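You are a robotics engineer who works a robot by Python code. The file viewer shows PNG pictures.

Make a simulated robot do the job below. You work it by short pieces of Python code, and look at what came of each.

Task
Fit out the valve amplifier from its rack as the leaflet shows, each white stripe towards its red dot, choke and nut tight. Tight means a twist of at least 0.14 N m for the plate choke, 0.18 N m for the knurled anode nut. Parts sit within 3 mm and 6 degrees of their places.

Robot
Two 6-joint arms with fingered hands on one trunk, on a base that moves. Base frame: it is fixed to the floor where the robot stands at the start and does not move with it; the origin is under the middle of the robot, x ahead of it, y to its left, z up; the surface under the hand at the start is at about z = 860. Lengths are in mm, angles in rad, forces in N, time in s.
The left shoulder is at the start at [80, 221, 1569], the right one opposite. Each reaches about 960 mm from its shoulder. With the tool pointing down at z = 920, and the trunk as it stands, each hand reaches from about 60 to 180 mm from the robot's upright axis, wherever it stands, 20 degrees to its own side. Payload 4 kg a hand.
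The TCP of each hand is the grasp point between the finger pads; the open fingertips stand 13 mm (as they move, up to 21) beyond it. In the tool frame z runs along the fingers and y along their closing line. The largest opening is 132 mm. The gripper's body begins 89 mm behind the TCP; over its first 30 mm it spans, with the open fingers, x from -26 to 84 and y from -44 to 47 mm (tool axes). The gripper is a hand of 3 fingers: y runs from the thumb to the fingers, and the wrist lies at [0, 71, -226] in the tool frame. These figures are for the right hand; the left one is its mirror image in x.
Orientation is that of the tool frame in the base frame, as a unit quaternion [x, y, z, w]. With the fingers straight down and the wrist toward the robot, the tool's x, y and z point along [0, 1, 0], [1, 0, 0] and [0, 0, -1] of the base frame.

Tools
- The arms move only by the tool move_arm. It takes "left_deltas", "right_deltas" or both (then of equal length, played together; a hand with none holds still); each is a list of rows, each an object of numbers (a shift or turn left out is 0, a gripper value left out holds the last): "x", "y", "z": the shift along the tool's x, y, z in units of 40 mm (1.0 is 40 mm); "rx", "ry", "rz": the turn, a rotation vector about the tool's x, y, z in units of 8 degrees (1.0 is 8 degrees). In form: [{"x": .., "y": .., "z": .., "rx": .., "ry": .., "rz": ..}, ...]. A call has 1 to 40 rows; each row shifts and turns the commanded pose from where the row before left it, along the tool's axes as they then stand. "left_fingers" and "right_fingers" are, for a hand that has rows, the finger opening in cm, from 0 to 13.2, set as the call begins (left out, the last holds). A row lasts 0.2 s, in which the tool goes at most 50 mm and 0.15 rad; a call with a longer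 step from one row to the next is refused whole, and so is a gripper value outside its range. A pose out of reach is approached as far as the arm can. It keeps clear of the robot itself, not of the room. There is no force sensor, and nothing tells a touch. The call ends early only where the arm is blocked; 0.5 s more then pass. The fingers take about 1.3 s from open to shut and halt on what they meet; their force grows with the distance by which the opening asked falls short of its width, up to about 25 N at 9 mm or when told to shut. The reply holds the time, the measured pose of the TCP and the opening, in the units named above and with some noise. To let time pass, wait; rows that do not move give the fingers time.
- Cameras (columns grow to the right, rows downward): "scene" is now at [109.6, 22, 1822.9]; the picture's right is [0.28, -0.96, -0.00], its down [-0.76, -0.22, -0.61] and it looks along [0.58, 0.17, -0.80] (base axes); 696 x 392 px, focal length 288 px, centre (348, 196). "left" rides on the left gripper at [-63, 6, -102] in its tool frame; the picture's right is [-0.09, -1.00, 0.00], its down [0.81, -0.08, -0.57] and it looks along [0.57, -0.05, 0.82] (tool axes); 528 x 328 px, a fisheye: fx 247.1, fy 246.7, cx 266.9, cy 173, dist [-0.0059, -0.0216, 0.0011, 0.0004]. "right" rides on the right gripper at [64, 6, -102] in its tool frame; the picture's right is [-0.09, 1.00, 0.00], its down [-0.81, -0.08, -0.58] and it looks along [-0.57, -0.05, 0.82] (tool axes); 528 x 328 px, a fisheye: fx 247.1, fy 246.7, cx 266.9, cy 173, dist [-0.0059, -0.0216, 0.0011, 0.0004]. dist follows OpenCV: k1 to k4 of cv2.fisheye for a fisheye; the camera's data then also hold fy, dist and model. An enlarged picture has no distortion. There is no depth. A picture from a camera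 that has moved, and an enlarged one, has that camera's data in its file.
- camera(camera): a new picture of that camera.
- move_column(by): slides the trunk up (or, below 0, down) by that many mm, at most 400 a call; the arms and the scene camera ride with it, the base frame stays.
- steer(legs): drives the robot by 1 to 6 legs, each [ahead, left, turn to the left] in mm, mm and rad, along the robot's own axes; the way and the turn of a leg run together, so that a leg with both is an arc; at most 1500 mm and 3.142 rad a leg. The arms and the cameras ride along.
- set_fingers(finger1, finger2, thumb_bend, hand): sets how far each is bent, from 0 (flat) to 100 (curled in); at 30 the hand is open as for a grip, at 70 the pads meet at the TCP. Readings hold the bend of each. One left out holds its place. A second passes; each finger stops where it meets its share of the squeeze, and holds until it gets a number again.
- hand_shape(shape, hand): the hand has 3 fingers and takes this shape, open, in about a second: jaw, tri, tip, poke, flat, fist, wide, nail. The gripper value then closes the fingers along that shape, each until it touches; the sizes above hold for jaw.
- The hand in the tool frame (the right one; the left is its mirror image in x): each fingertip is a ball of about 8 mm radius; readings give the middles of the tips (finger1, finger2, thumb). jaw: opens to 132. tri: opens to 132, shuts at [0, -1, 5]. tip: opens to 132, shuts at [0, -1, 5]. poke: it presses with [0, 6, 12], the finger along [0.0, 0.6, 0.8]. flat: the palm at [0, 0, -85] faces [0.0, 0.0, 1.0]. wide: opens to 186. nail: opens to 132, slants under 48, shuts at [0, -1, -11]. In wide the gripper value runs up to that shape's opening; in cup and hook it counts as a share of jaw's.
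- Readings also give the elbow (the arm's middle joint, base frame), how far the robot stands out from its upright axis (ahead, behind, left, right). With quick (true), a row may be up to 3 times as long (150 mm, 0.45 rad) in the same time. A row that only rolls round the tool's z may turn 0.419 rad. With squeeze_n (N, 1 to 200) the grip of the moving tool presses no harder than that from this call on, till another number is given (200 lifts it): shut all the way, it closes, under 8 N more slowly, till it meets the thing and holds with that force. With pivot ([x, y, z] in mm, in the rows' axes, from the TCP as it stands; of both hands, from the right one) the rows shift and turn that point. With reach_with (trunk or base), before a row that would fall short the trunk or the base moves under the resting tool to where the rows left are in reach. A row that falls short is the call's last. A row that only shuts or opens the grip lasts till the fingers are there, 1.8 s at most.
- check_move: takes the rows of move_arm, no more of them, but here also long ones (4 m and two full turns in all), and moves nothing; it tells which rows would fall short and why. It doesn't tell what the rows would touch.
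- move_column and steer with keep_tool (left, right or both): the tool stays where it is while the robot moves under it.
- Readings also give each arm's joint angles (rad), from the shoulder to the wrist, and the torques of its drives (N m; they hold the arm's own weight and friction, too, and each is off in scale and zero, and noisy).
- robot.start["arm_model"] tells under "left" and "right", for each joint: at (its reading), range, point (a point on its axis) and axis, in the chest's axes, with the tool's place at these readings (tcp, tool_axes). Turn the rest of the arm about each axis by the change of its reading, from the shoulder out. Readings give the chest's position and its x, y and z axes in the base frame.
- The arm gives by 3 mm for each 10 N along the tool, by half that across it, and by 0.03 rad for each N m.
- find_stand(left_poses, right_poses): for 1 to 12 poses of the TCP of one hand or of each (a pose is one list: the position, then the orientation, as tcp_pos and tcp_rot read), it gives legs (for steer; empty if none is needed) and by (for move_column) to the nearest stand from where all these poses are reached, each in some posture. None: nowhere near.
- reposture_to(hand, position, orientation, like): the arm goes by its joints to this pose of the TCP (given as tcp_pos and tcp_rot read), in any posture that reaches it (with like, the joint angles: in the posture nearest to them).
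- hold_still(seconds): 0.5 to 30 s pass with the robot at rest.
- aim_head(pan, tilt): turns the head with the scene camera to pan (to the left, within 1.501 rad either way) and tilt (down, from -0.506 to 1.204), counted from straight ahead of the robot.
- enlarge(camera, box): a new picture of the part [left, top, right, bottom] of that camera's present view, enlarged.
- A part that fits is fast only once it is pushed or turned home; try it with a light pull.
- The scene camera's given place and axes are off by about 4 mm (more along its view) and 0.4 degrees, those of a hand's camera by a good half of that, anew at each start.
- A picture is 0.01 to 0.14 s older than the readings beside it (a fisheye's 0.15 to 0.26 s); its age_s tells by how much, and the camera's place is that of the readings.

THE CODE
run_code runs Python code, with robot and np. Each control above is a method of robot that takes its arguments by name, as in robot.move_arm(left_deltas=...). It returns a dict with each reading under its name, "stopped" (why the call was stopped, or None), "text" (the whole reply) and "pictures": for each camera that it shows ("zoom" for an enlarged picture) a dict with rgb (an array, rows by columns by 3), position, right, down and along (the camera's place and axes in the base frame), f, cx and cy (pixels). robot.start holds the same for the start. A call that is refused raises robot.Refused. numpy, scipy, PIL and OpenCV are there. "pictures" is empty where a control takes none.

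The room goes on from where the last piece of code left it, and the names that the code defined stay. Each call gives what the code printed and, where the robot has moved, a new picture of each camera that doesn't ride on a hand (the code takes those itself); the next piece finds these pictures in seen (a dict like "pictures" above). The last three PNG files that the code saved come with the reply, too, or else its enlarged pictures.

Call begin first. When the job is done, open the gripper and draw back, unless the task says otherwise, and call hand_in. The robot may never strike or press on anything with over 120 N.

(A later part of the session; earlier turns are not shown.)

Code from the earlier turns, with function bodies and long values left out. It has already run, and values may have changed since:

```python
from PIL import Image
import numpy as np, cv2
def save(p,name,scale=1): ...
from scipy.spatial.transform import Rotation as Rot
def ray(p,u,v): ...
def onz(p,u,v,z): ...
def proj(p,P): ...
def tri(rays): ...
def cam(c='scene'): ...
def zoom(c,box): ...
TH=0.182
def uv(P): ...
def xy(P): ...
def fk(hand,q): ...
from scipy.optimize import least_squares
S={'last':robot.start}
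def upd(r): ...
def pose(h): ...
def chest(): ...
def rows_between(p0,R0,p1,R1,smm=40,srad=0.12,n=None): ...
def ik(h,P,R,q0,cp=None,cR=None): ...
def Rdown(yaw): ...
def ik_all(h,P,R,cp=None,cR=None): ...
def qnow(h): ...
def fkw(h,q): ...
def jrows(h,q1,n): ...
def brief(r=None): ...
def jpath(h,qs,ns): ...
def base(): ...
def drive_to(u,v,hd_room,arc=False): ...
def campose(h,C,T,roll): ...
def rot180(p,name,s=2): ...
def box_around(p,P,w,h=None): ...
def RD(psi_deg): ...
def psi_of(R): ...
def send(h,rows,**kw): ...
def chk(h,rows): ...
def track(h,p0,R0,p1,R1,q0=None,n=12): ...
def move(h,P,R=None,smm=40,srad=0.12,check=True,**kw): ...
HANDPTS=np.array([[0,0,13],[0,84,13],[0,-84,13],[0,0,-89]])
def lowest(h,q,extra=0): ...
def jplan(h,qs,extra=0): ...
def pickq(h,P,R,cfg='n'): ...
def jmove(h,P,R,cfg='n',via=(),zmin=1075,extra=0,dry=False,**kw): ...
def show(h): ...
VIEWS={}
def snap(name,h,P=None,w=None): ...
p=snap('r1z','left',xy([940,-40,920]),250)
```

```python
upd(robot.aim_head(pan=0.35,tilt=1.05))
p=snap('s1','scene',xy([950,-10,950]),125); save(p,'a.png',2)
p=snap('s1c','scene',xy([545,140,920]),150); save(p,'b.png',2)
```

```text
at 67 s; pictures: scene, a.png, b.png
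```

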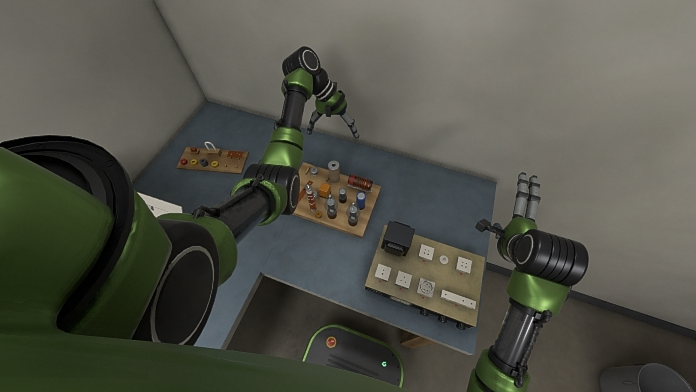

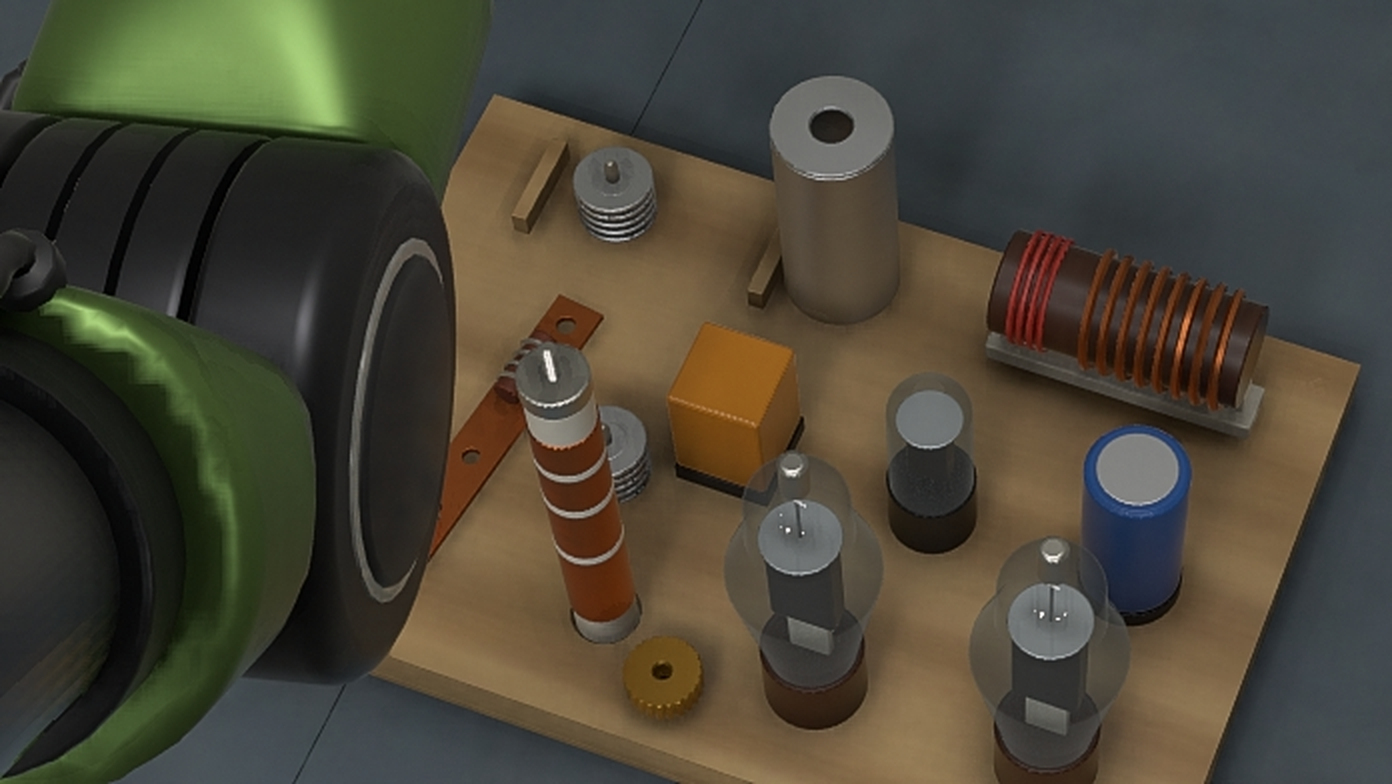

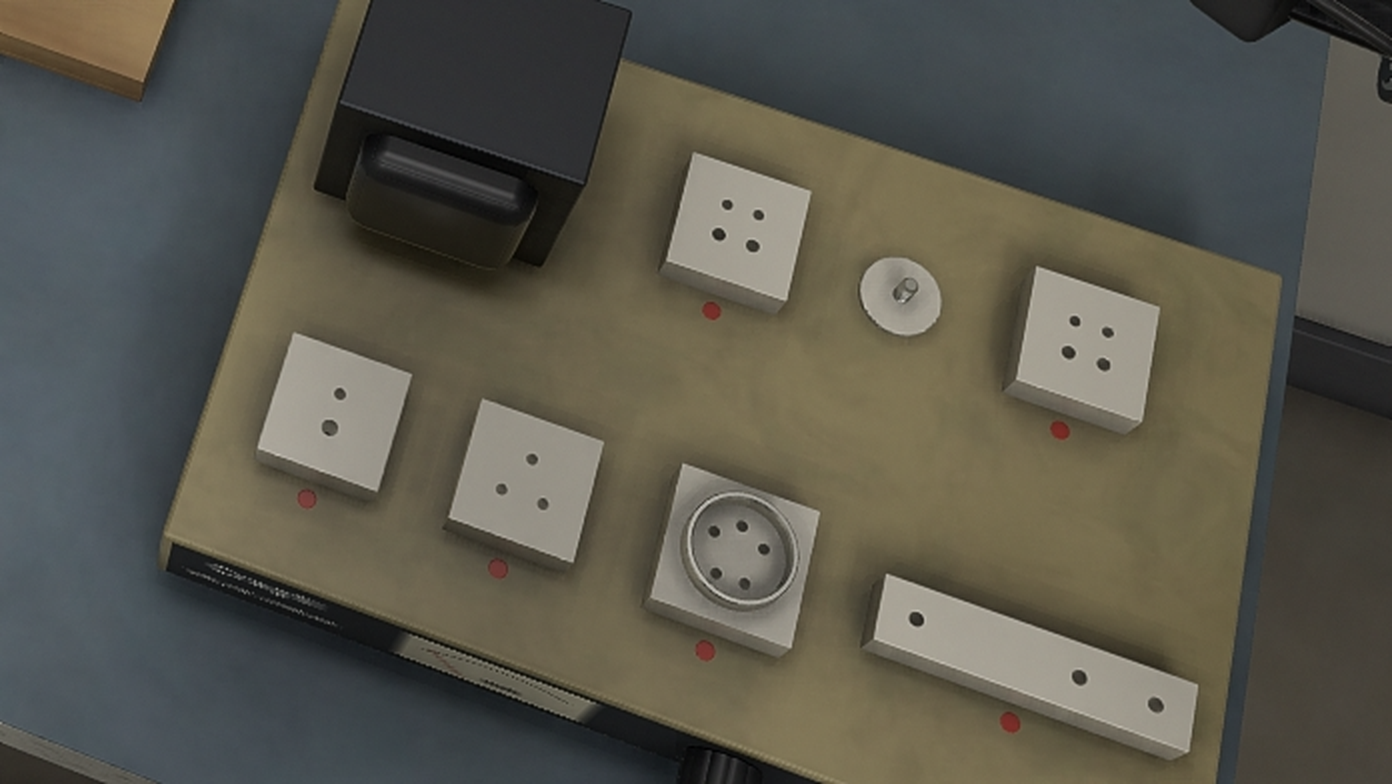

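```python
def T(*obs,s=2):
    P,e=tri([ray(VIEWS[n],(u+0.5)/s-0.5,(v+0.5)/s-0.5) for n,u,v in obs]); return uv(P),np.round(e,1)
for n,a,b in [('choke stud top',(395,921),(547,353)),('choke top',(404,888),(552,374)),('valveA cap',(595,913),(792,464)),('valveB cap',(778,949),(1054,549)),('nut',(501,737),(661,669)),
  ('can',(572,470),(831,126)),('cap1 pin',(361,364),(612,164)),('strap end',(367,478),(566,324)),('strap mid',(336,589),(471,456)),('blue',(821,718),(1137,469)),('small plate',(667,668),(929,418)),
  ('rack far left',(218,216),(494,95)),('rack far right',(981,458),(1360,367)),('relay c',(510,618),(733,375))]:
    print(n,*T(('r1z',*a),('s1',*b)))
```

```text
choke stud top [ 973.54   39.55 1042.71] [3.3 3.3]
choke top [ 973.9    38.   1028.14] [2.7 2.7]
valveA cap [ 897.74   39.36 1022.03] [2.4 2.4]
valveB cap [ 816.82   40.32 1022.43] [2.6 2.6]
nut [944.    58.53 892.29] [2.9 2.9]
can [ 948.87 -114.    964.96] [2.2 2.2]
cap1 pin [1035.2  -113.6   902.86] [2.8 2.8]
strap end [1032.34  -59.92  878.91] [3.1 3.1]
strap mid [1041.19    0.14  878.99] [3.2 3.2]
blue [812.91 -32.72 951.06] [1.7 1.7]
small plate [884.26 -33.51 940.27] [2.3 2.3]
rack far left [1099.87 -145.21  874.12] [3.3 3.3]
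rack far right [ 763.77 -141.89  873.67] [0.7 0.7]
relay c [954.93 -33.38 928.24] [3.7 3.7]
at 67 s; pictures: none, as the robot has not moved
```

```python
rows,lo,vm=jplan('right',[[0.55,-0.2,0,2.4,0,-1.7,0]]); send('right',rows)
move('left',xy([560,40,1130]),RD(0)); show('left')
upd(robot.aim_head(pan=-0.1,tilt=1.1))
p=snap('c0','left',xy([545,140,920]),280); save(p,'a.png',2)
```

```text
left uv [ 561.52   42.26 1127.9 ] psi -0.13 z [ 0.31 -0.19] w 132.0 q [-0.52  0.36  0.    1.65  0.59 -1.6   2.23]
at 74 s; pictures: scene, a.png
```

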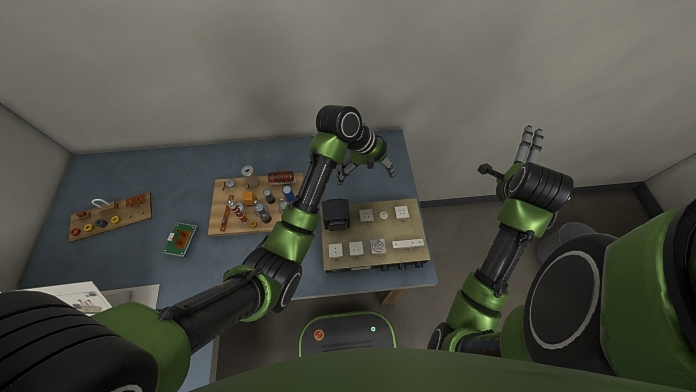

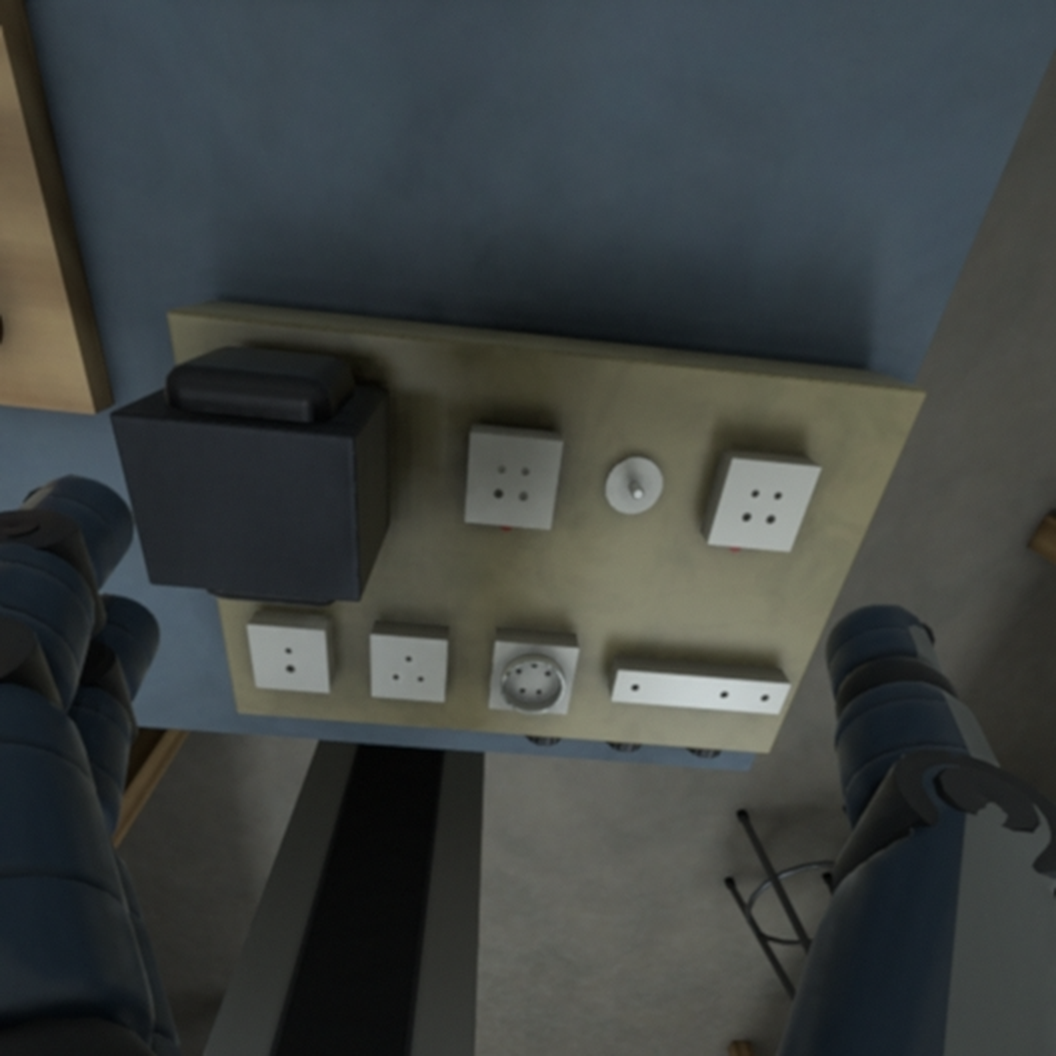

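```python
H0=dict(A1=((502,470),(727,204)),A2=((525,472),(758,215)),A3=((499,493),(719,234)),A4=((523,496),(752,246)),
B1=((755,493),(1075,321)),B2=((778,496),(1108,332)),B3=((747,517),(1069,352)),B4=((771,519),(1103,364)),
C1=((289,650),(339,393)),C2=((291,669),(329,427)),R1=((409,659),(532,459)),R2=((396,677),(501,489)),R3=((421,679),(542,503)),
S1=((534,666),(742,526)),S2=((519,671),(714,531)),S3=((549,673),(763,549)),S4=((523,691),(715,573)),S5=((539,692),(744,583)),
L1=((635,687),(916,619)),L2=((724,694),(1079,677)),L3=((765,697),(1156,705)))
HP={}
for k,(a,b) in H0.items():
    P,e=T(('c0',*a),('s1c',*b)); HP[k]=xy(P); print(k,P,e)
print('stud',T(('c0',638,494),('s1c',909,285)),'disc',T(('c0',634,486),('s1c',901,296)))
print('trafo',T(('c0',360,600),('s1c',584,184)),'chassis',T(('c0',926,391),('s1c',1282,275)))
```

```text
A1 [556.12  70.96 925.88] [3.3 3.3]
A2 [545.1   71.03 925.28] [3.5 3.5]
A3 [556.38  82.3  925.  ] [3.5 3.5]
A4 [544.67  82.68 924.86] [3.5 3.5]
B1 [433.54  70.92 922.63] [3.1 3.1]
B2 [422.3   71.14 923.08] [3. 3.]
B3 [433.97  82.79 923.36] [3.1 3.1]
B4 [421.98  82.81 922.94] [2.9 2.9]
C1 [664.97 181.35 926.21] [3.6 3.6]
C2 [664.86 193.76 926.78] [3.6 3.6]
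R1 [598.19 180.92 926.32] [3.7 3.7]
R2 [605.42 194.04 926.24] [3.8 3.8]
R3 [591.3  193.97 926.31] [3.6 3.6]
S1 [527.57 178.95 926.17] [3.8 3.8]
S2 [535.71 183.51 925.65] [3.7 3.7]
S3 [518.77 183.61 924.98] [3.3 3.3]
S4 [532.22 196.87 926.16] [3.4 3.4]
S5 [522.72 196.77 926.07] [3.6 3.6]
L1 [467.41 188.76 924.76] [3.5 3.5]
L2 [414.47 188.89 924.47] [3.4 3.4]
L3 [389.69 189.01 924.03] [3.3 3.3]
stud (array([489.56,  77.14, 922.  ]), array([3.1, 3.1])) disc (array([489.23,  77.14, 910.18]), array([3.4, 3.4]))
trafo (array([610.99, 108.67, 994.14]), array([3.4, 3.4])) chassis (array([361.54,  21.42, 903.94]), array([2.7, 2.7]))
at 74 s; pictures: none, as the robot has not moved
```

```python
from scipy import ndimage as ndi
GROUPS={'A':['A1','A2','A3','A4'],'B':['B1','B2','B3','B4'],'C':['C1','C2'],'R':['R1','R2','R3'],'S':['S1','S2','S3','S4','S5'],'La':['L1'],'Lb':['L2','L3']}
def blobs(p,rad):
    g=np.asarray(p['rgb']).astype(float).mean(2); g=ndi.gaussian_filter(g,1.0)
    k=int(rad*3.2)|1
    bg=cv2.morphologyEx(g.astype(np.float32),cv2.MORPH_CLOSE,cv2.getStructuringElement(cv2.MORPH_ELLIPSE,(k,k)))
    d=(bg-g)/np.maximum(bg,1); lab,n=ndi.label((d>0.14)&(bg>70)); out=[]
    for i,sl in enumerate(ndi.find_objects(lab)):
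        m=lab[sl]==i+1; dd=d[sl]*m; m2=dd>0.45*dd.max(); m2=ndi.binary_fill_holes(m2); a=m2.sum()
        if not(0.25*np.pi*rad**2<a<2.6*np.pi*rad**2): continue
        ys,xs=np.nonzero(m2); ev=np.linalg.eigvalsh(np.cov(xs,ys))
        if ev[0]<0.2*ev[1] or a<0.85*4*np.pi*np.sqrt(ev[0]*ev[1]): continue
        out.append((xs.mean()+sl[1].start,ys.mean()+sl[0].start))
    return np.array(out).reshape(-1,2)
def find_holes(p,names,tol_mm=5):
    Pm=np.mean([HP[k] for k in names],0); dist=(Pm-p['position'])@p['along']; sc=p['f']/dist
    B=blobs(p,2.2*sc); pr=np.array([proj(p,HP[k]) for k in names])
    if len(B)==0: return {}
    best=None
    for b in B:
        for q in pr:
            sh=b-q
            if np.linalg.norm(sh)>tol_mm*sc: continue
            D=np.linalg.norm(pr[:,None]+sh-B[None],axis=2); ok=D.min(1)<1.3*sc
            s=(ok.sum(),-np.linalg.norm(sh))
            if best is None or s>best[0]: best=(s,ok,D.argmin(1))
    if best is None: return {}
    return {k:B[j] for k,o,j in zip(names,best[1],best[2]) if o}
OBS=[]
def collect(h,tag,tol=5,groups=None):
    full=cam(h); full=dict(full); n=0; H,W=full['rgb'].shape[:2]
    rec=dict(cam=h,tag=tag,full={k:v for k,v in full.items() if k!='rgb'},tcp=pose(h) if h!='scene' else None,obs={},pics={})
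    for g,names in GROUPS.items():
        if groups and g not in groups: continue
        Pm=np.mean([HP[k] for k in names],0); c=proj(full,Pm); w=88 if h!='scene' else 64
        if (Pm-full['position'])@full['along']<=0 or not(w/2<c[0]<W-w/2 and w/2<c[1]<H-w/2): continue
        p=zoom(h,[c[0]-w/2,c[1]-w/2,c[0]+w/2,c[1]+w/2]); f=find_holes(p,names,tol); rec['pics'][g]=p
        for k,px in f.items(): rec['obs'][k]=ray(p,*px)[1]
    OBS.append(rec); print(tag,len(rec['obs']),''.join(sorted(rec['obs'])))
    return rec
collect('left','l0')
for i,(P,psi) in enumerate([((500,40,1040),0),((500,110,1030),-45),((540,90,1060),30),((450,130,1000),0)]):
    move('left',xy(P),RD(psi)); robot.hold_still(seconds=0.5); upd(robot.hold_still(seconds=0.5)); show('left'); rec=collect('left','l%d'%(i+1))
save(rec['pics'][list(rec['pics'])[0]],'a.png')
```

```text
l0 20 A1A2A3A4B1B2B3B4C1C2L1L2L3R1R2R3S1S2S4S5
left uv [ 500.26   40.32 1041.7 ] psi -0.13 z [0.01 0.16] w 132.0 q [-0.62  0.41  0.    1.31  0.57 -1.31  2.15]
l1 5 B1B2B3B4S4
left uv [ 498.68  110.16 1028.8 ] psi -44.89 z [ 0.14 -0.08] w 132.0 q [-0.68  0.4   0.    1.29  0.7  -1.73  1.57]
l2 9 L1L2L3R1R2R3S2S4S5
left uv [ 539.45   88.62 1060.2 ] psi 29.62 z [0. 0.] w 132.0 q [-0.67  0.18  0.    1.7   0.26 -1.22  2.76]
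l3 14 A1A2A3B1B2B3B4L1L2L3S1S3S4S5
left uv [449.24 129.94 999.7 ] psi 0.37 z [-0.22  0.26] w 132.0 q [-0.81  0.3   0.    1.35  0.51 -1.15  2.3 ]
l4 3 L2L3S4
at 85 s; pictures: scene, a.png
```

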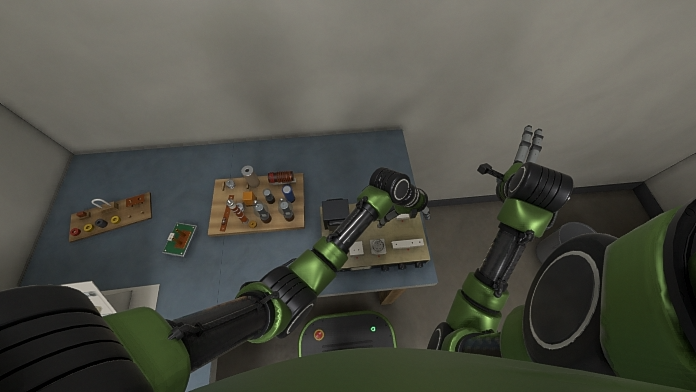

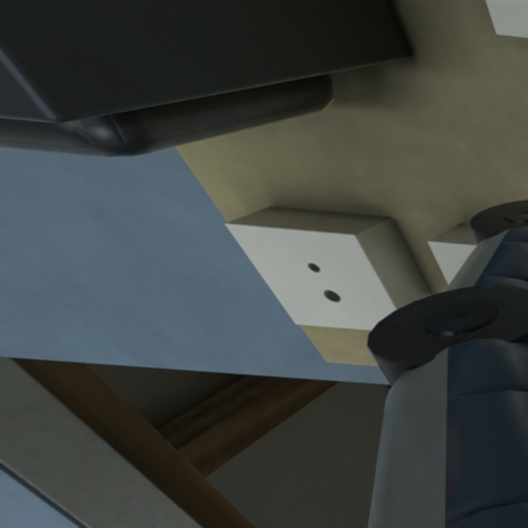

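```python
def mosaic(ims,name,cols=4,size=352):
    rows=(len(ims)+cols-1)//cols; M=Image.new('RGB',(cols*size,rows*size))
    for i,im in enumerate(ims):
        im=Image.fromarray(np.asarray(im).astype(np.uint8)); im.thumbnail((size,size),Image.LANCZOS); M.paste(im,((i%cols)*size,(i//cols)*size))
    M.save(name)
ims=[]
for rec in OBS[1:]:
    for g,p in rec['pics'].items():
        im=np.array(p['rgb']).copy(); names=GROUPS[g]
        Pm=np.mean([HP[k] for k in names],0); sc=p['f']/((Pm-p['position'])@p['along'])
        for k in names: cv2.drawMarker(im,tuple(int(x) for x in proj(p,HP[k])),(255,0,0),cv2.MARKER_CROSS,12,2)
        for b in blobs(p,2.2*sc): cv2.circle(im,tuple(int(x) for x in b),12,(0,255,0),2)
        cv2.putText(im,rec['tag']+g+' %.1f'%sc,(5,40),0,1.2,(255,255,0),2); ims.append(im)
mosaic(ims,'a.png',6,264)
```

```text
at 85 s; pictures: a.png
```

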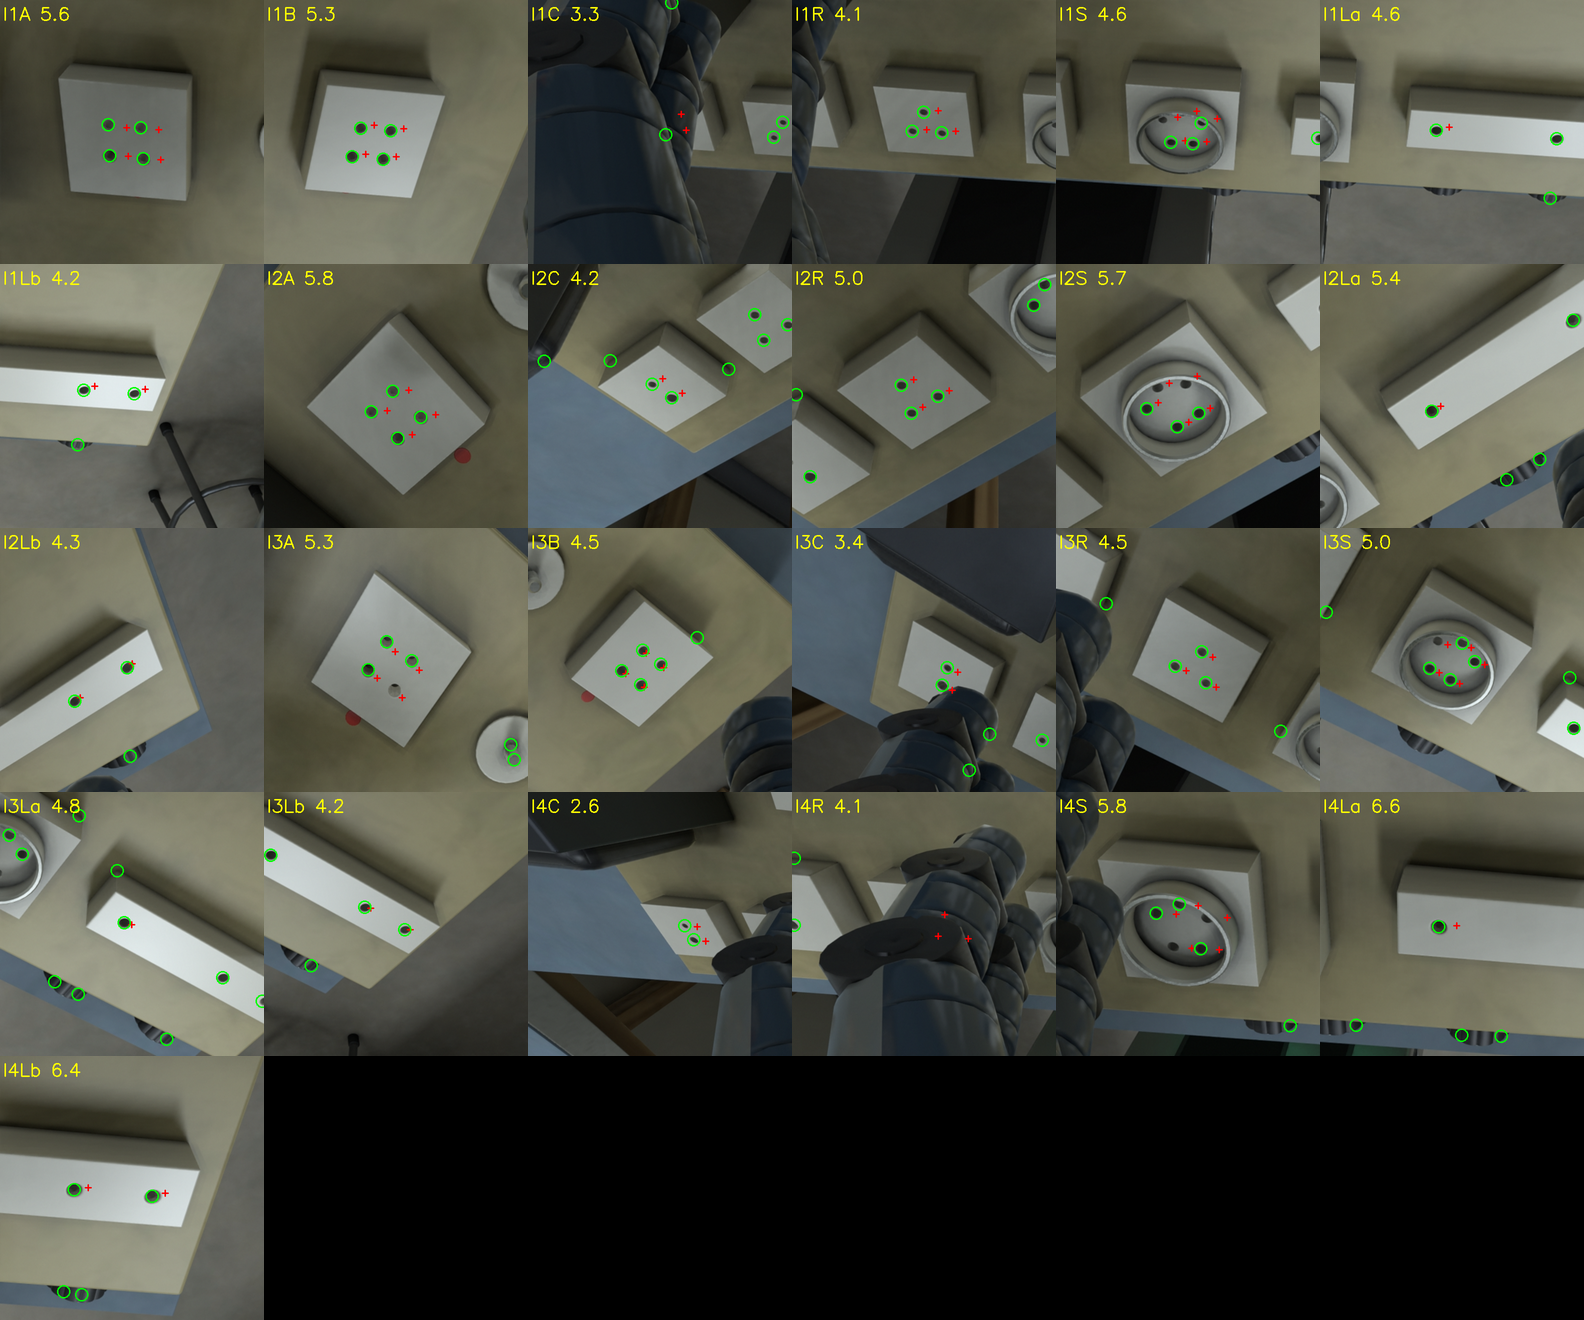

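```python
def redetect(tol):
    for rec in OBS:
        rec['obs']={}
        for g,p in rec['pics'].items():
            f=find_holes(p,GROUPS[g],tol)
            if len(f)<min(2,len(GROUPS[g])): continue
            for k,px in f.items(): rec['obs'][k]=ray(p,*px)[1]
redetect(8); print([(r['tag'],len(r['obs'])) for r in OBS])
move('left',xy([520,100,1130]),RD(0))
def flipvia(h,q1):
    q0=qnow(h); m=(q0+q1)/2; return m
P=xy([540,170,1130]); q=pickq('left',P,RD(130)); print(q)
jmove('left',P,RD(130),dry=True)
```

```text
[('l0', 20), ('l1', 16), ('l2', 15), ('l3', 19), ('l4', 6)]
[-0.99  0.26  0.    1.78 -0.78 -2.   -1.81]
plan [-0.99  0.26  0.    1.78 -0.78 -2.   -1.81] rows 39 low 1096 vmin -47
at 87 s; pictures: scene
```

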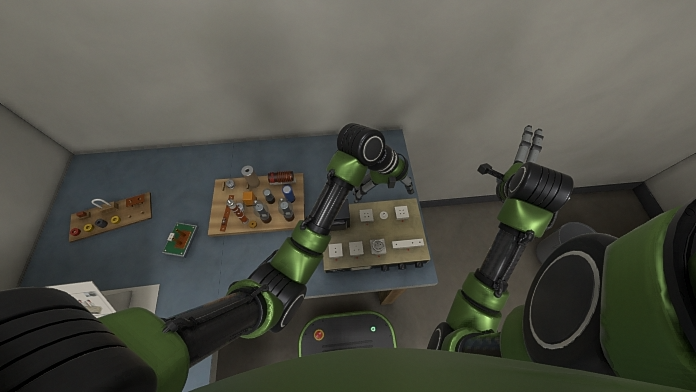

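```python
def settle(): upd(robot.hold_still(seconds=0.6))
jmove('left',xy([520,170,1110]),RD(120)); settle(); show('left'); collect('left','l5',8)
for i,(P,psi) in enumerate([((520,190,1040),150),((480,200,1030),170),((560,130,1040),90),((470,130,1010),100),((600,230,1040),140)]):
    try:
        move('left',xy(P),RD(psi)); settle(); show('left'); rec=collect('left','l%d'%(i+6),8)
    except RuntimeError as e: print(str(e)[:200])
```

```text
left uv [ 520.25  167.71 1109.5 ] psi 119.81 z [ 0.26 -0.19] w 132.0 q [-1.02  0.26  0.    1.74 -0.74 -1.87 -1.87]
l5 14 A1A2A3A4B1B2B3B4L1L2L3S1S2S3
left hand would fall short: row 4, 5 (row 4: joint 5 at its end (1 is at the shoulder); short by 5.0 mm and 0.035 rad; no clear posture reaches the last pose from here; it does with the base 0.0 mm ah
left hand would fall short: row 4, 5, 6, 7, 8 (row 4: joint 5 at its end (1 is at the shoulder); short by 11.0 mm and 0.122 rad; no clear posture reaches the last pose from here; it does with the base
left uv [ 562.16  131.93 1040.9 ] psi 90.48 z [-0.08  0.35] w 132.0 q [-0.87  0.1   0.    1.74 -0.52 -1.38 -2.29]
l8 18 A1A2A3A4B1B2B3B4L1L2L3R1R2R3S1S3S4S5
left uv [ 467.5   130.84 1010.3 ] psi 99.85 z [-0.12 -0.11] w 132.0 q [-1.    0.32  0.    1.35 -0.65 -1.4  -1.94]
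l9 7 B1B2B3B4L1L2L3
left uv [ 600.86  230.05 1038.8 ] psi 139.83 z [0.07 0.15] w 132.0 q [-1.04  0.02  0.    1.83 -0.73 -2.   -1.49]
l10 21 A1A2A3A4B1B2B3B4C1C2L1L2L3R1R2R3S1S2S3S4S5
at 103 s; pictures: scene, 187_zoom.png, 188_zoom.png, 189_zoom.png
```

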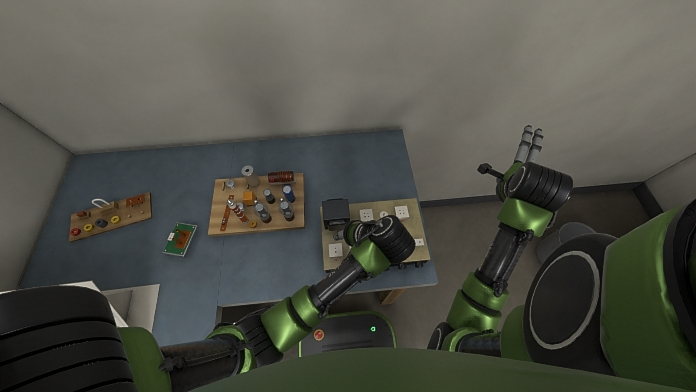

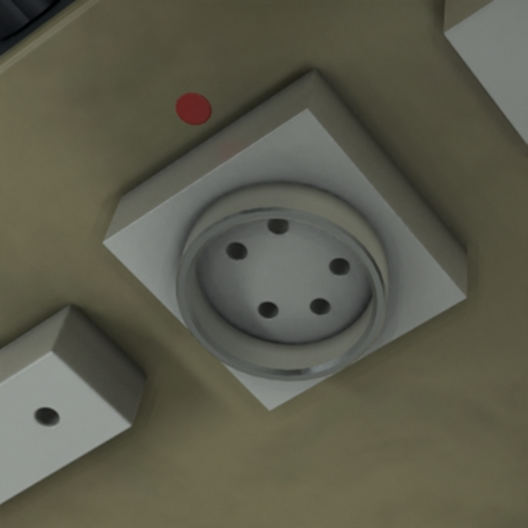

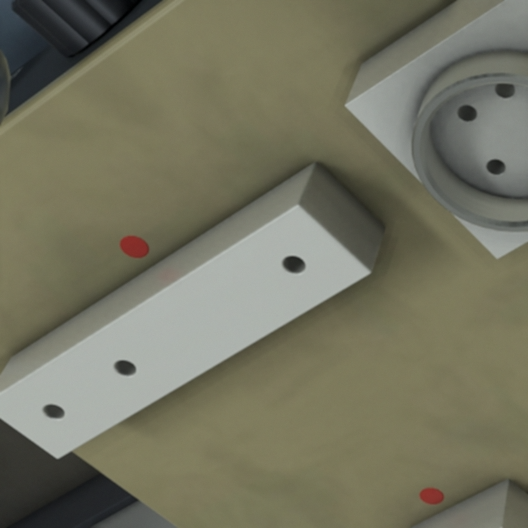

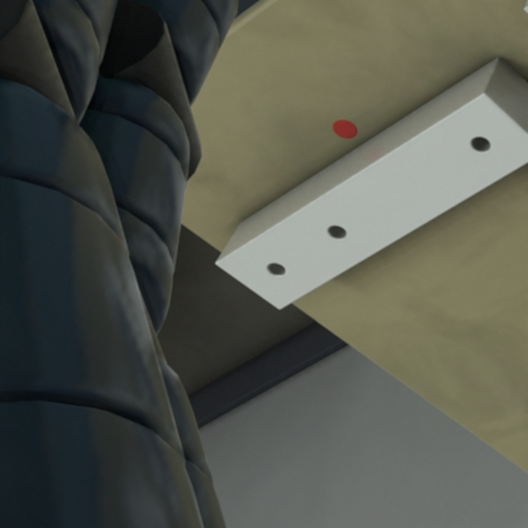

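```python
def camR(p): return Rot.from_matrix(np.c_[p['right'],p['down'],p['along']]).as_matrix()
CAL={'left':np.zeros(6),'right':np.zeros(6),'scene':np.zeros(6)}
def bundle(recs,cams,perview=0.0,verbose=True):
    keys=sorted(HP); n=len(keys)
    def unpack(x):
        return {k:x[3*i:3*i+3] for i,k in enumerate(keys)},{c:x[3*n+6*i:3*n+6*i+6] for i,c in enumerate(cams)},x[3*n+6*len(cams):].reshape(-1,6)
    def res(x,split=False):
        P,C,V=unpack(x); out=[]
        for j,r in enumerate(recs):
            R=camR(r['full']); c=C[r['cam']]+(V[j] if perview else 0)
            o=r['full']['position']+R@c[:3]; dR=R@Rot.from_rotvec(c[3:]/1000).as_matrix()@R.T
            D=np.array(list(r['obs'].values()))@dR.T; Q=np.array([P[k] for k in r['obs']])-o
            e=Q-D*np.sum(Q*D,1)[:,None]; out.append(e)
        if split: return out
        w=[ (e/(0.1 if r['cam']!='scene' else 0.25)).ravel() for e,r in zip(out,recs)]
        pri=[np.r_[C[c][:3]/(3 if c!='scene' else 6),C[c][3:]/6] for c in cams]
        if perview: pri.append((V/np.array([perview]*3+[perview*3]*3)).ravel())
        return np.concatenate(w+pri)
    x0=np.r_[np.concatenate([HP[k] for k in keys]),np.concatenate([CAL[c] for c in cams]),np.zeros(6*len(recs) if perview else 0)]
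    s=least_squares(res,x0,loss='soft_l1',f_scale=2.0)
    P,C,V=unpack(s.x)
    if verbose:
        for j,(r,e) in enumerate(zip(recs,res(s.x,True))): print(r['tag'],len(e),'mean',e.mean(0),'sd %.2f max %.2f'%(np.sqrt(((e-e.mean(0))**2).sum(1).mean()),np.linalg.norm(e,axis=1).max()),V[j] if perview else '')
        print(C)
    return P,C
P,C=bundle(OBS,['left'])
P,C=bundle(OBS,['left'],0.5)
for k in P: print(k,uv(P[k]))
for r in OBS:
    p,R=r['tcp']; print(r['tag'],R.T@(r['full']['position']-p),Rot.from_matrix(R.T@camR(r['full'])).as_rotvec()*1000)
```

```text
l0 20 mean [ 0.21 -0.04 -0.  ] sd 0.27 max 0.66 
l1 16 mean [-0.93 -0.03  0.01] sd 0.39 max 1.13 
l2 15 mean [-0.19  0.49  0.03] sd 0.56 max 1.34 
l3 19 mean [ 0.13 -0.08 -0.07] sd 0.13 max 0.34 
l4 6 mean [ 0.29 -0.15 -0.11] sd 0.11 max 0.47 
l5 14 mean [-0.29 -0.62  0.24] sd 0.28 max 0.99 
l8 18 mean [ 0.12  0.7  -0.03] sd 0.44 max 1.66 
l9 7 mean [ 0.18  0.23 -0.07] sd 0.23 max 0.49 
l10 21 mean [-0.04 -0.2   0.11] sd 0.43 max 1.35 
{'left': array([-0.04,  2.53, -0.76, -4.95,  3.19, -2.97])}
l0 20 mean [ 0. -0.  0.] sd 0.08 max 0.23 [-0.12  0.1  -1.11 -1.09  0.29 -0.61]
l1 16 mean [-0.  0. -0.] sd 0.04 max 0.09 [0.81 0.31 0.47 0.78 1.19 0.14]
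l2 15 mean [ 0.  0. -0.] sd 0.05 max 0.12 [ 0.16  0.09  1.    0.54  0.78 -0.21]
l3 19 mean [-0. -0. -0.] sd 0.06 max 0.17 [ 0.12 -0.23 -0.03 -0.28 -0.17  0.98]
l4 6 mean [ 0. -0. -0.] sd 0.08 max 0.13 [-0.29 -0.59 -0.1   0.83 -0.4  -0.33]
l5 14 mean [-0. -0. -0.] sd 0.04 max 0.09 [ 0.22  0.58  1.24 -1.15  0.15 -1.45]
l8 18 mean [-0.01  0.01  0.01] sd 0.17 max 0.61 [-0.47  0.09 -0.91  0.94 -0.79 -0.39]
l9 7 mean [0. 0. 0.] sd 0.02 max 0.03 [-0.22 -0.39 -0.27  0.57 -0.86  0.5 ]
l10 21 mean [-0. -0.  0.] sd 0.04 max 0.08 [-0.07  0.1  -0.06 -1.14 -0.05  1.19]
{'left': array([ 0.48,  2.62,  1.66,  1.49,  1.44, -2.5 ])}
A1 [558.79  70.89 931.93]
A2 [547.84  70.9  931.91]
A3 [559.17  82.44 931.8 ]
A4 [547.43  82.47 931.87]
B1 [439.25  71.02 932.01]
B2 [428.3   71.03 932.02]
B3 [439.63  82.59 931.96]
B4 [427.86  82.59 931.95]
C1 [665.96 180.58 931.88]
C2 [666.   192.53 931.81]
L1 [471.6  186.59 931.9 ]
L2 [419.8  186.65 931.95]
L3 [395.88 186.66 931.95]
R1 [600.18 179.52 932.08]
R2 [607.16 192.51 932.08]
R3 [593.18 192.53 932.09]
S1 [530.51 177.19 932.35]
S2 [538.66 181.86 932.01]
S3 [522.26 181.9  932.06]
S4 [535.11 194.57 932.28]
S5 [525.82 194.6  932.13]
l0 [ -63.58    5.72 -101.16] [ -461.29   507.9  -1605.54]
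l1 [ -64.89    6.88 -102.08] [ -462.92   507.21 -1606.34]
l2 [ -64.27    6.   -103.34] [ -463.75   508.91 -1604.49]
l3 [ -62.99    7.02 -102.  ] [ -464.08   509.14 -1607.89]
l4 [ -62.91    6.35 -103.72] [ -461.21   509.65 -1605.16]
l5 [ -65.92    6.65 -102.38] [ -464.88   506.32 -1607.5 ]
l8 [ -61.72    5.61 -101.36] [ -465.21   508.2  -1605.19]
l9 [ -63.14    4.88 -102.65] [ -463.82   508.59 -1605.11]
l10 [ -63.55    5.24 -102.02] [ -461.82   506.14 -1608.32]
at 103 s; pictures: none, as the robot has not moved
```

```python
cen=np.mean(list(P.values()),0)
for k in HP:
    q=cen+(P[k]-cen)/0.9963; q[2]=931.5; HP[k]=q
def pnp(full,obs,c0=np.zeros(6),sp=2.0,sr=5.0):
    R=camR(full); o0=np.array(full['position'],float)
    D0=np.array(list(obs.values()))@R; Q0=np.array([HP[k] for k in obs])
    def res(c):
        o=o0+R@c[:3]; D=D0@(R@Rot.from_rotvec(c[3:]/1000).as_matrix()).T; Q=Q0-o
        e=Q-D*np.sum(Q*D,1)[:,None]
        return np.r_[e.ravel()/0.06,(c-c0)[:3]/sp,(c-c0)[3:]/sr]
    s=least_squares(res,c0,loss='soft_l1',f_scale=2.0); e=res(s.x)[:-6].reshape(-1,3)*0.06
    return s.x,float(np.sqrt((e**2).sum(1).mean()))
def applyc(p,full,c):
    R=camR(full); dR=R@Rot.from_rotvec(np.array(c[3:])/1000).as_matrix()@R.T
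    q=dict(p); q['position']=np.array(p['position'])+R@np.array(c[:3])
    for k in('right','down','along'): q[k]=dR@np.array(p[k])
    return q
CAL['left']=C['left'].copy(); redetect(6)
# rigid placement of the map + mount error, from camera and TCP readings both
sol=[]
for r in OBS:
    c,e=pnp(r['full'],r['obs'],CAL['left']); f=applyc(r['full'],r['full'],c); sol.append(f); print(r['tag'],len(r['obs']),c,'%.2f'%e)
def fitmount(recs,sol):
    nom_p=np.mean([r['tcp'][1].T@(r['full']['position']-r['tcp'][0]) for r in recs],0)
    nom_R=Rot.from_matrix([r['tcp'][1].T@camR(r['full']) for r in recs]).mean().as_matrix()
    def res(x):
        out=[]; G=Rot.from_rotvec(x[9:12]/1000).as_matrix()
        for r,f in zip(recs,sol):
            o=cen+G@(f['position']-cen)+x[6:9]; Rc=G@camR(f)
            for (o1,R1) in ((r['full']['position'],camR(r['full'])),(r['tcp'][0]+r['tcp'][1]@nom_p,r['tcp'][1]@nom_R)):
                out+=list((o1+R1@x[:3]-o)/0.7)+list(Rot.from_matrix(Rc.T@R1@Rot.from_rotvec(x[3:6]/1000).as_matrix()).as_rotvec()*1000/1.5)
        return np.r_[out,x[:3]/2.5,x[3:6]/5,x[9:11]/0.5]
    s=least_squares(res,np.zeros(12)); cov=np.linalg.inv(s.jac.T@s.jac)
    print('x',s.x,'sd',np.sqrt(np.diag(cov))); print(np.round(res(s.x)[:-8].reshape(-1,12).std(0),2))
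    return s.x,nom_p,nom_R
x,nom_p,nom_R=fitmount(OBS,sol); print(nom_p)
```

```text
l0 20 [ 0.21  2.76 -0.3   0.99  1.84 -3.12] 0.11
l1 17 [ 1.2   2.99  1.53  3.72  3.43 -2.13] 0.14
l2 15 [ 1.24  2.96  2.21  3.74 -0.11 -3.74] 0.09
l3 19 [ 0.67  2.25  1.09  1.25  1.26 -1.46] 0.09
l4 8 [ 0.6   1.35  1.34 -0.31  0.54 -3.97] 0.15
l5 14 [ 0.93  3.73  2.3   1.65  0.66 -4.35] 0.04
l8 18 [ 0.16  2.54  0.33  2.23  0.4  -2.68] 0.14
l9 7 [ 0.47  2.38  1.22  2.23 -0.39 -2.27] 0.03
l10 21 [ 0.37  2.17  0.98 -0.32  1.82 -0.84] 0.07
x [ 0.86  2.26  1.65  1.87 -0.21 -1.17  0.1   0.02 -0.57  0.08 -0.46 -1.99] sd [0.34 1.44 2.04 0.39 1.47 2.07 0.21 0.21 2.5  0.31 0.31 2.5 ]
[0.68 1.02 0.91 0.9  0.72 0.78 0.91 0.85 0.46 0.84 1.01 0.83]
[ -63.66    6.04 -102.3 ]
at 103 s; pictures: none, as the robot has not moved
```

```python
move('left',xy([600,230,1100]),RD(110))
def look_options(h,Cuv,Tuv,cfg='n'):
    out=[]
    for roll in range(-180,180,15):
        P,R=campose(h,xy(Cuv),xy(Tuv),np.radians(roll))
        for q,m in ik_all(h,P,R):
            if (q[5]<0)==(cfg=='n') and m>0.12: out.append((roll,P,R,q,m))
    return out
for i,(Cuv,Tuv,pref) in enumerate([((600,300,1160),(520,140,930),90),((660,180,1200),(520,140,930),-90),((520,280,1150),(520,130,930),-90),((560,150,1230),(540,140,930),0)]):
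    o=look_options('left',Cuv,Tuv)
    o=[a for a in o if lowest('left',a[3])[0]>1020]
    o.sort(key=lambda a:a[2][2,2],reverse=True)
    if not o: continue
    roll,P,R,q,m=o[0]; print(roll,uv(P),'tilt',np.degrees(np.arccos(-R[2,2])),q)
    try:
        jmove('left',P,R,zmin=1020); settle(); collect('left','t%d'%i,6)
    except RuntimeError as e: print(str(e)[:200])
sol=[]
for r in OBS:
    c,e=pnp(r['full'],r['obs'],CAL['left']); f=applyc(r['full'],r['full'],c); sol.append(f)
    if r['tag'][0]=='t': print(r['tag'],len(r['obs']),c,'%.2f'%e)
x,nom_p,nom_R=fitmount(OBS,sol); print(nom_p)
save(cam('left'),'a.png',1)
```

```text
0 [ 562.3   229.67 1069.39] tilt 72.93571888020789 [-1.06 -0.52  0.    1.91  0.9  -0.17  0.77]
t0 19 A1A2A3A4B1B2B3B4C1C2L1L2L3R1R2R3S1S2S3
0 [ 598.17  164.7  1097.42] tilt 63.39781404484379 [-0.21 -0.14  0.    1.81  1.18 -1.88  0.22]
plan [-0.21 -0.14  0.    1.81  1.18 -1.88  0.22] rows 13 low 1007 vmin 81
too low
15 [ 515.91  206.75 1054.1 ] tilt 68.66271987317573 [-1.27 -0.28  0.    1.78 -0.7  -0.5   2.43]
plan [-1.27 -0.28  0.    1.78 -0.7  -0.5   2.43] rows 11 low 1015 vmin 173
too low
0 [ 544.43  144.75 1110.38] tilt 39.32398872175544 [-0.49  0.01  0.    1.9   0.93 -1.8   0.88]
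t3 15 A1A2A3A4B1B2B3B4C1C2L1L2L3S1S3
t0 19 [ 0.4   2.49  1.07  1.81  1.83 -3.13] 0.06
t3 15 [ 0.1   2.59  0.61  1.64  4.38 -2.99] 0.08
x [ 0.55  2.56  1.14  1.89  1.43 -3.07  0.11  0.01 -0.04 -0.13 -0.58  0.35] sd [0.18 0.23 0.39 0.34 0.45 0.72 0.19 0.18 0.42 0.29 0.29 0.76]
[0.6  0.97 0.86 0.84 0.83 0.73 1.01 0.79 0.42 0.79 1.04 0.76]
[ -63.6     5.89 -102.27]
at 120 s; pictures: scene, a.png
```

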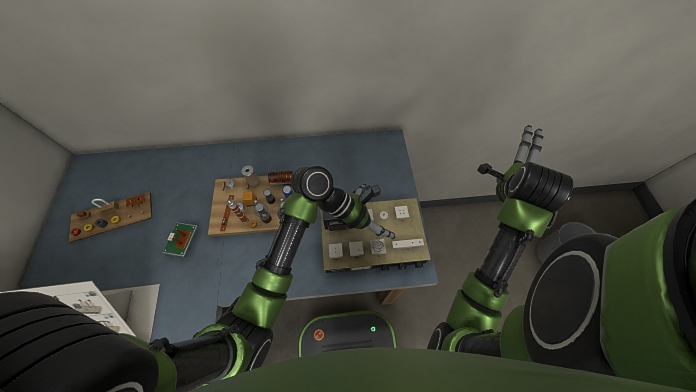

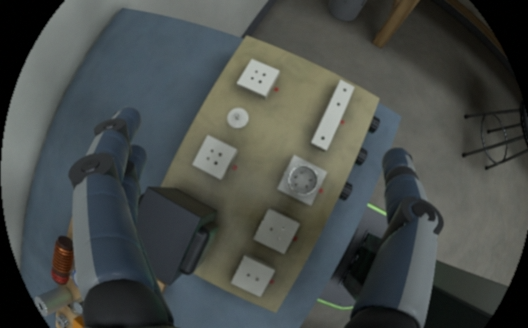

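```python
CAL['left']=x[:6].copy(); NOM={'left':(nom_p,nom_R)}
def mount(h):
    p,R=NOM[h]; c=CAL[h]; return p+R@c[:3],R@Rot.from_rotvec(c[3:]/1000).as_matrix()
def basecorr(h,full):
    """correction of the reported camera pose: mean with the TCP reading, then the mount error"""
    if h not in NOM: return CAL[h].copy()
    p,R=pose(h); np_,nR=NOM[h]; Rc=camR(full)
    d=np.r_[Rc.T@(p+R@np_-full['position']),Rot.from_matrix(Rc.T@R@nR).as_rotvec()*1000]
    return CAL[h]+d/2
def zbox(full,P,w):
    c=proj(full,P); H,W=full['rgb'].shape[:2]; k=0.56 if W>600 else 1
    return [max(0,c[0]-w/2),max(0,c[1]-w/2*k),min(W,c[0]+w/2),min(H,c[1]+w/2*k)]
def view(name,h,P,w,c=None,full=None):
    full=full or cam(h); c=basecorr(h,full) if c is None else c
    p=applyc(zoom(h,zbox(applyc(full,full,c),P,w)),full,c); p['cam']=h; VIEWS[name]=p; return p
VIEWS['r1z']=applyc(VIEWS['r1z'],VIEWS['r1'],CAL['left'])
jmove('left',xy([950,60,1130]),RD(180),via=[[-0.2,0.1,0,2.0,0,-1.6,0]],dry=True)
jmove('left',xy([950,60,1130]),RD(180),via=[[-0.2,0.1,0,2.0,0,-1.6,0]],zmin=1070); settle(); show('left')
save(view('r2','left',xy([950,-30,920]),260),'a.png',2)
```

```text
plan [ 0.01  0.16  0.    1.92 -0.77 -1.95 -1.92] rows 28 low 1083 vmin -130
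left uv [ 949.23   59.98 1130.4 ] psi -180.04 z [-0.07  0.09] w 132.0 q [ 0.    0.15  0.    1.94 -0.77 -1.96 -1.93]
at 128 s; pictures: scene, a.png
```

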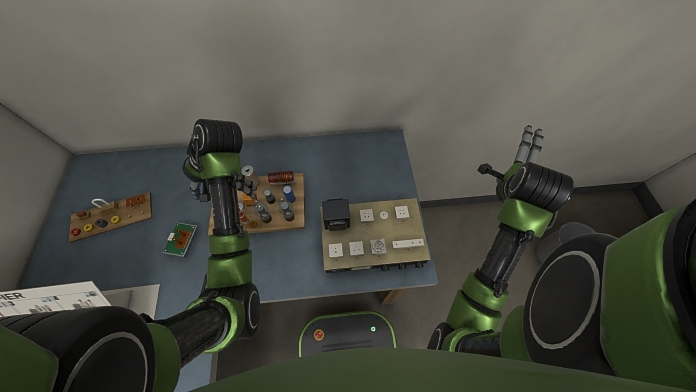

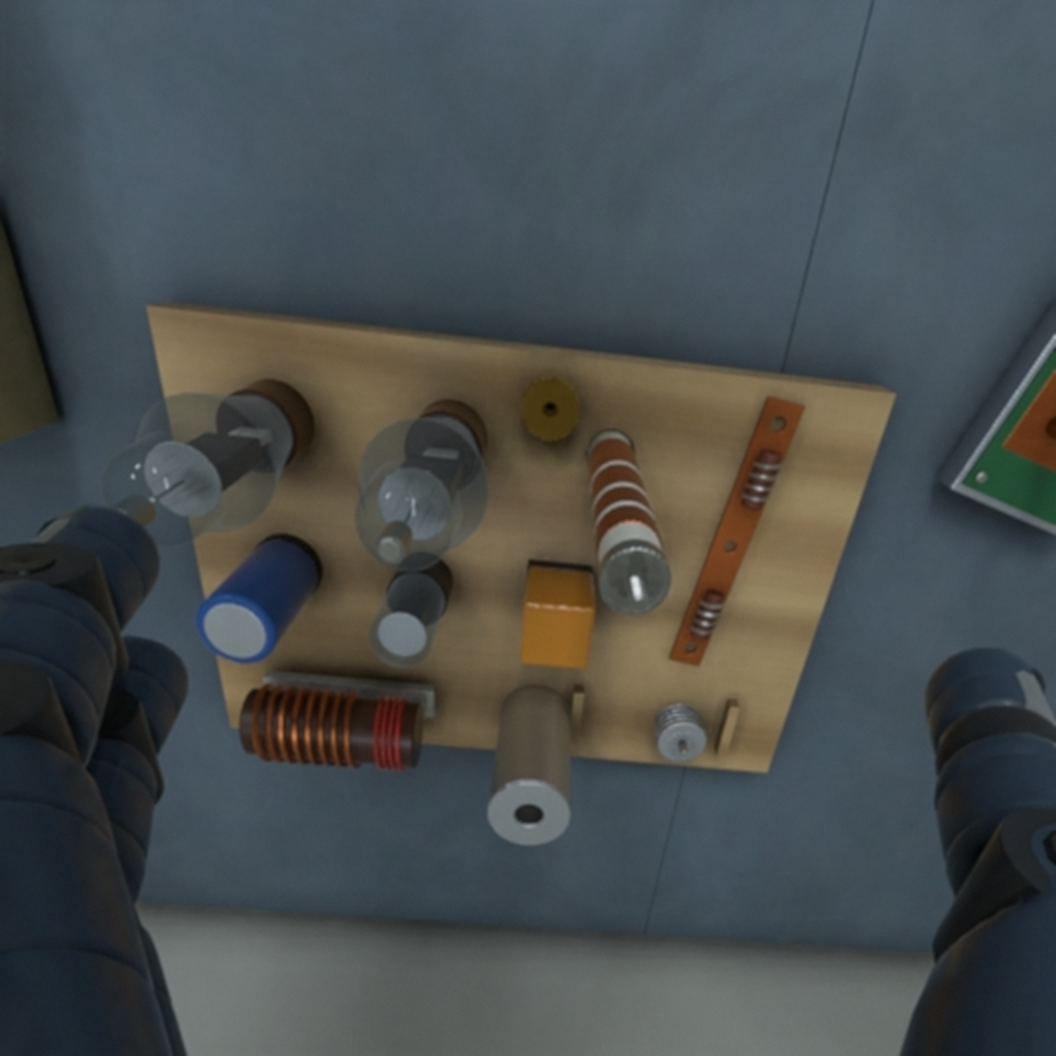

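```python
for n,a,b in [('choke stud top',(395,921),(640,598)),('choke top',(404,888),(634,577)),('valveA cap',(595,913),(390,549)),('valveA plate',(593,836),(414,505)),('valveB plate',(760,871),(183,479)),('nut',(501,737),(550,408)),
  ('can',(572,470),(529,814)),('cap1 pin',(361,364),(684,748)),('cap1 top',(366,358),(681,738)),('strap end',(367,478),(690,648)),('strap mid',(336,589),(729,547)),('strap end2',(311,683),(778,423)),('blue',(821,718),(235,629)),('small plate',(667,668),(400,635)),
  ('rack far left',(218,216),(768,772)),('rack near left',(213,686),(896,393)),('rack near right',(778,806),(147,305)),('relay c',(510,618),(557,635))]:
    print(n,*T(('r1z',*a),('r2',*b)))
move('left',xy([1040,-20,1110]),RD(125)); settle(); show('left')
save(view('r3','left',xy([950,-30,920]),260),'a.png',2)
```

```text
choke stud top [ 974.09   37.84 1047.3 ] [0.6 0.6]
choke top [ 973.77   37.52 1031.65] [0.8 0.8]
valveA cap [ 899.34   37.25 1026.77] [0.3 0.3]
valveA plate [899.41  36.86 983.28] [0.8 0.8]
valveB plate [819.52  37.92 982.73] [0.3 0.3]
nut [944.34  56.98 898.45] [1. 1.]
can [ 949.5  -113.33  972.53] [0.6 0.6]
cap1 pin [1034.91 -112.11  908.8 ] [0.8 0.8]
cap1 top [1034.99 -112.47  898.65] [1.2 1.2]
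strap end [1031.5   -59.95  886.95] [1.2 1.2]
strap mid [1039.88   -1.25  887.14] [1.3 1.3]
strap end2 [1048.66   58.33  885.85] [0.8 0.8]
blue [815.69 -33.58 956.76] [0.3 0.3]
small plate [885.58 -34.5  947.36] [1.2 1.2]
rack far left [1098.08 -143.7   883.35] [1. 1.]
rack near left [1099.23   75.56  883.88] [1.2 1.2]
rack near right [769.01  77.49 879.12] [1.4 1.4]
relay c [956.1  -33.86 935.58] [1.1 1.1]
left uv [1042.64  -20.35 1110.2 ] psi 125.11 z [ 0.19 -0.31] w 132.0 q [ 0.28  0.23  0.    1.78 -0.22 -1.34 -2.83]
at 131 s; pictures: scene, a.png
```

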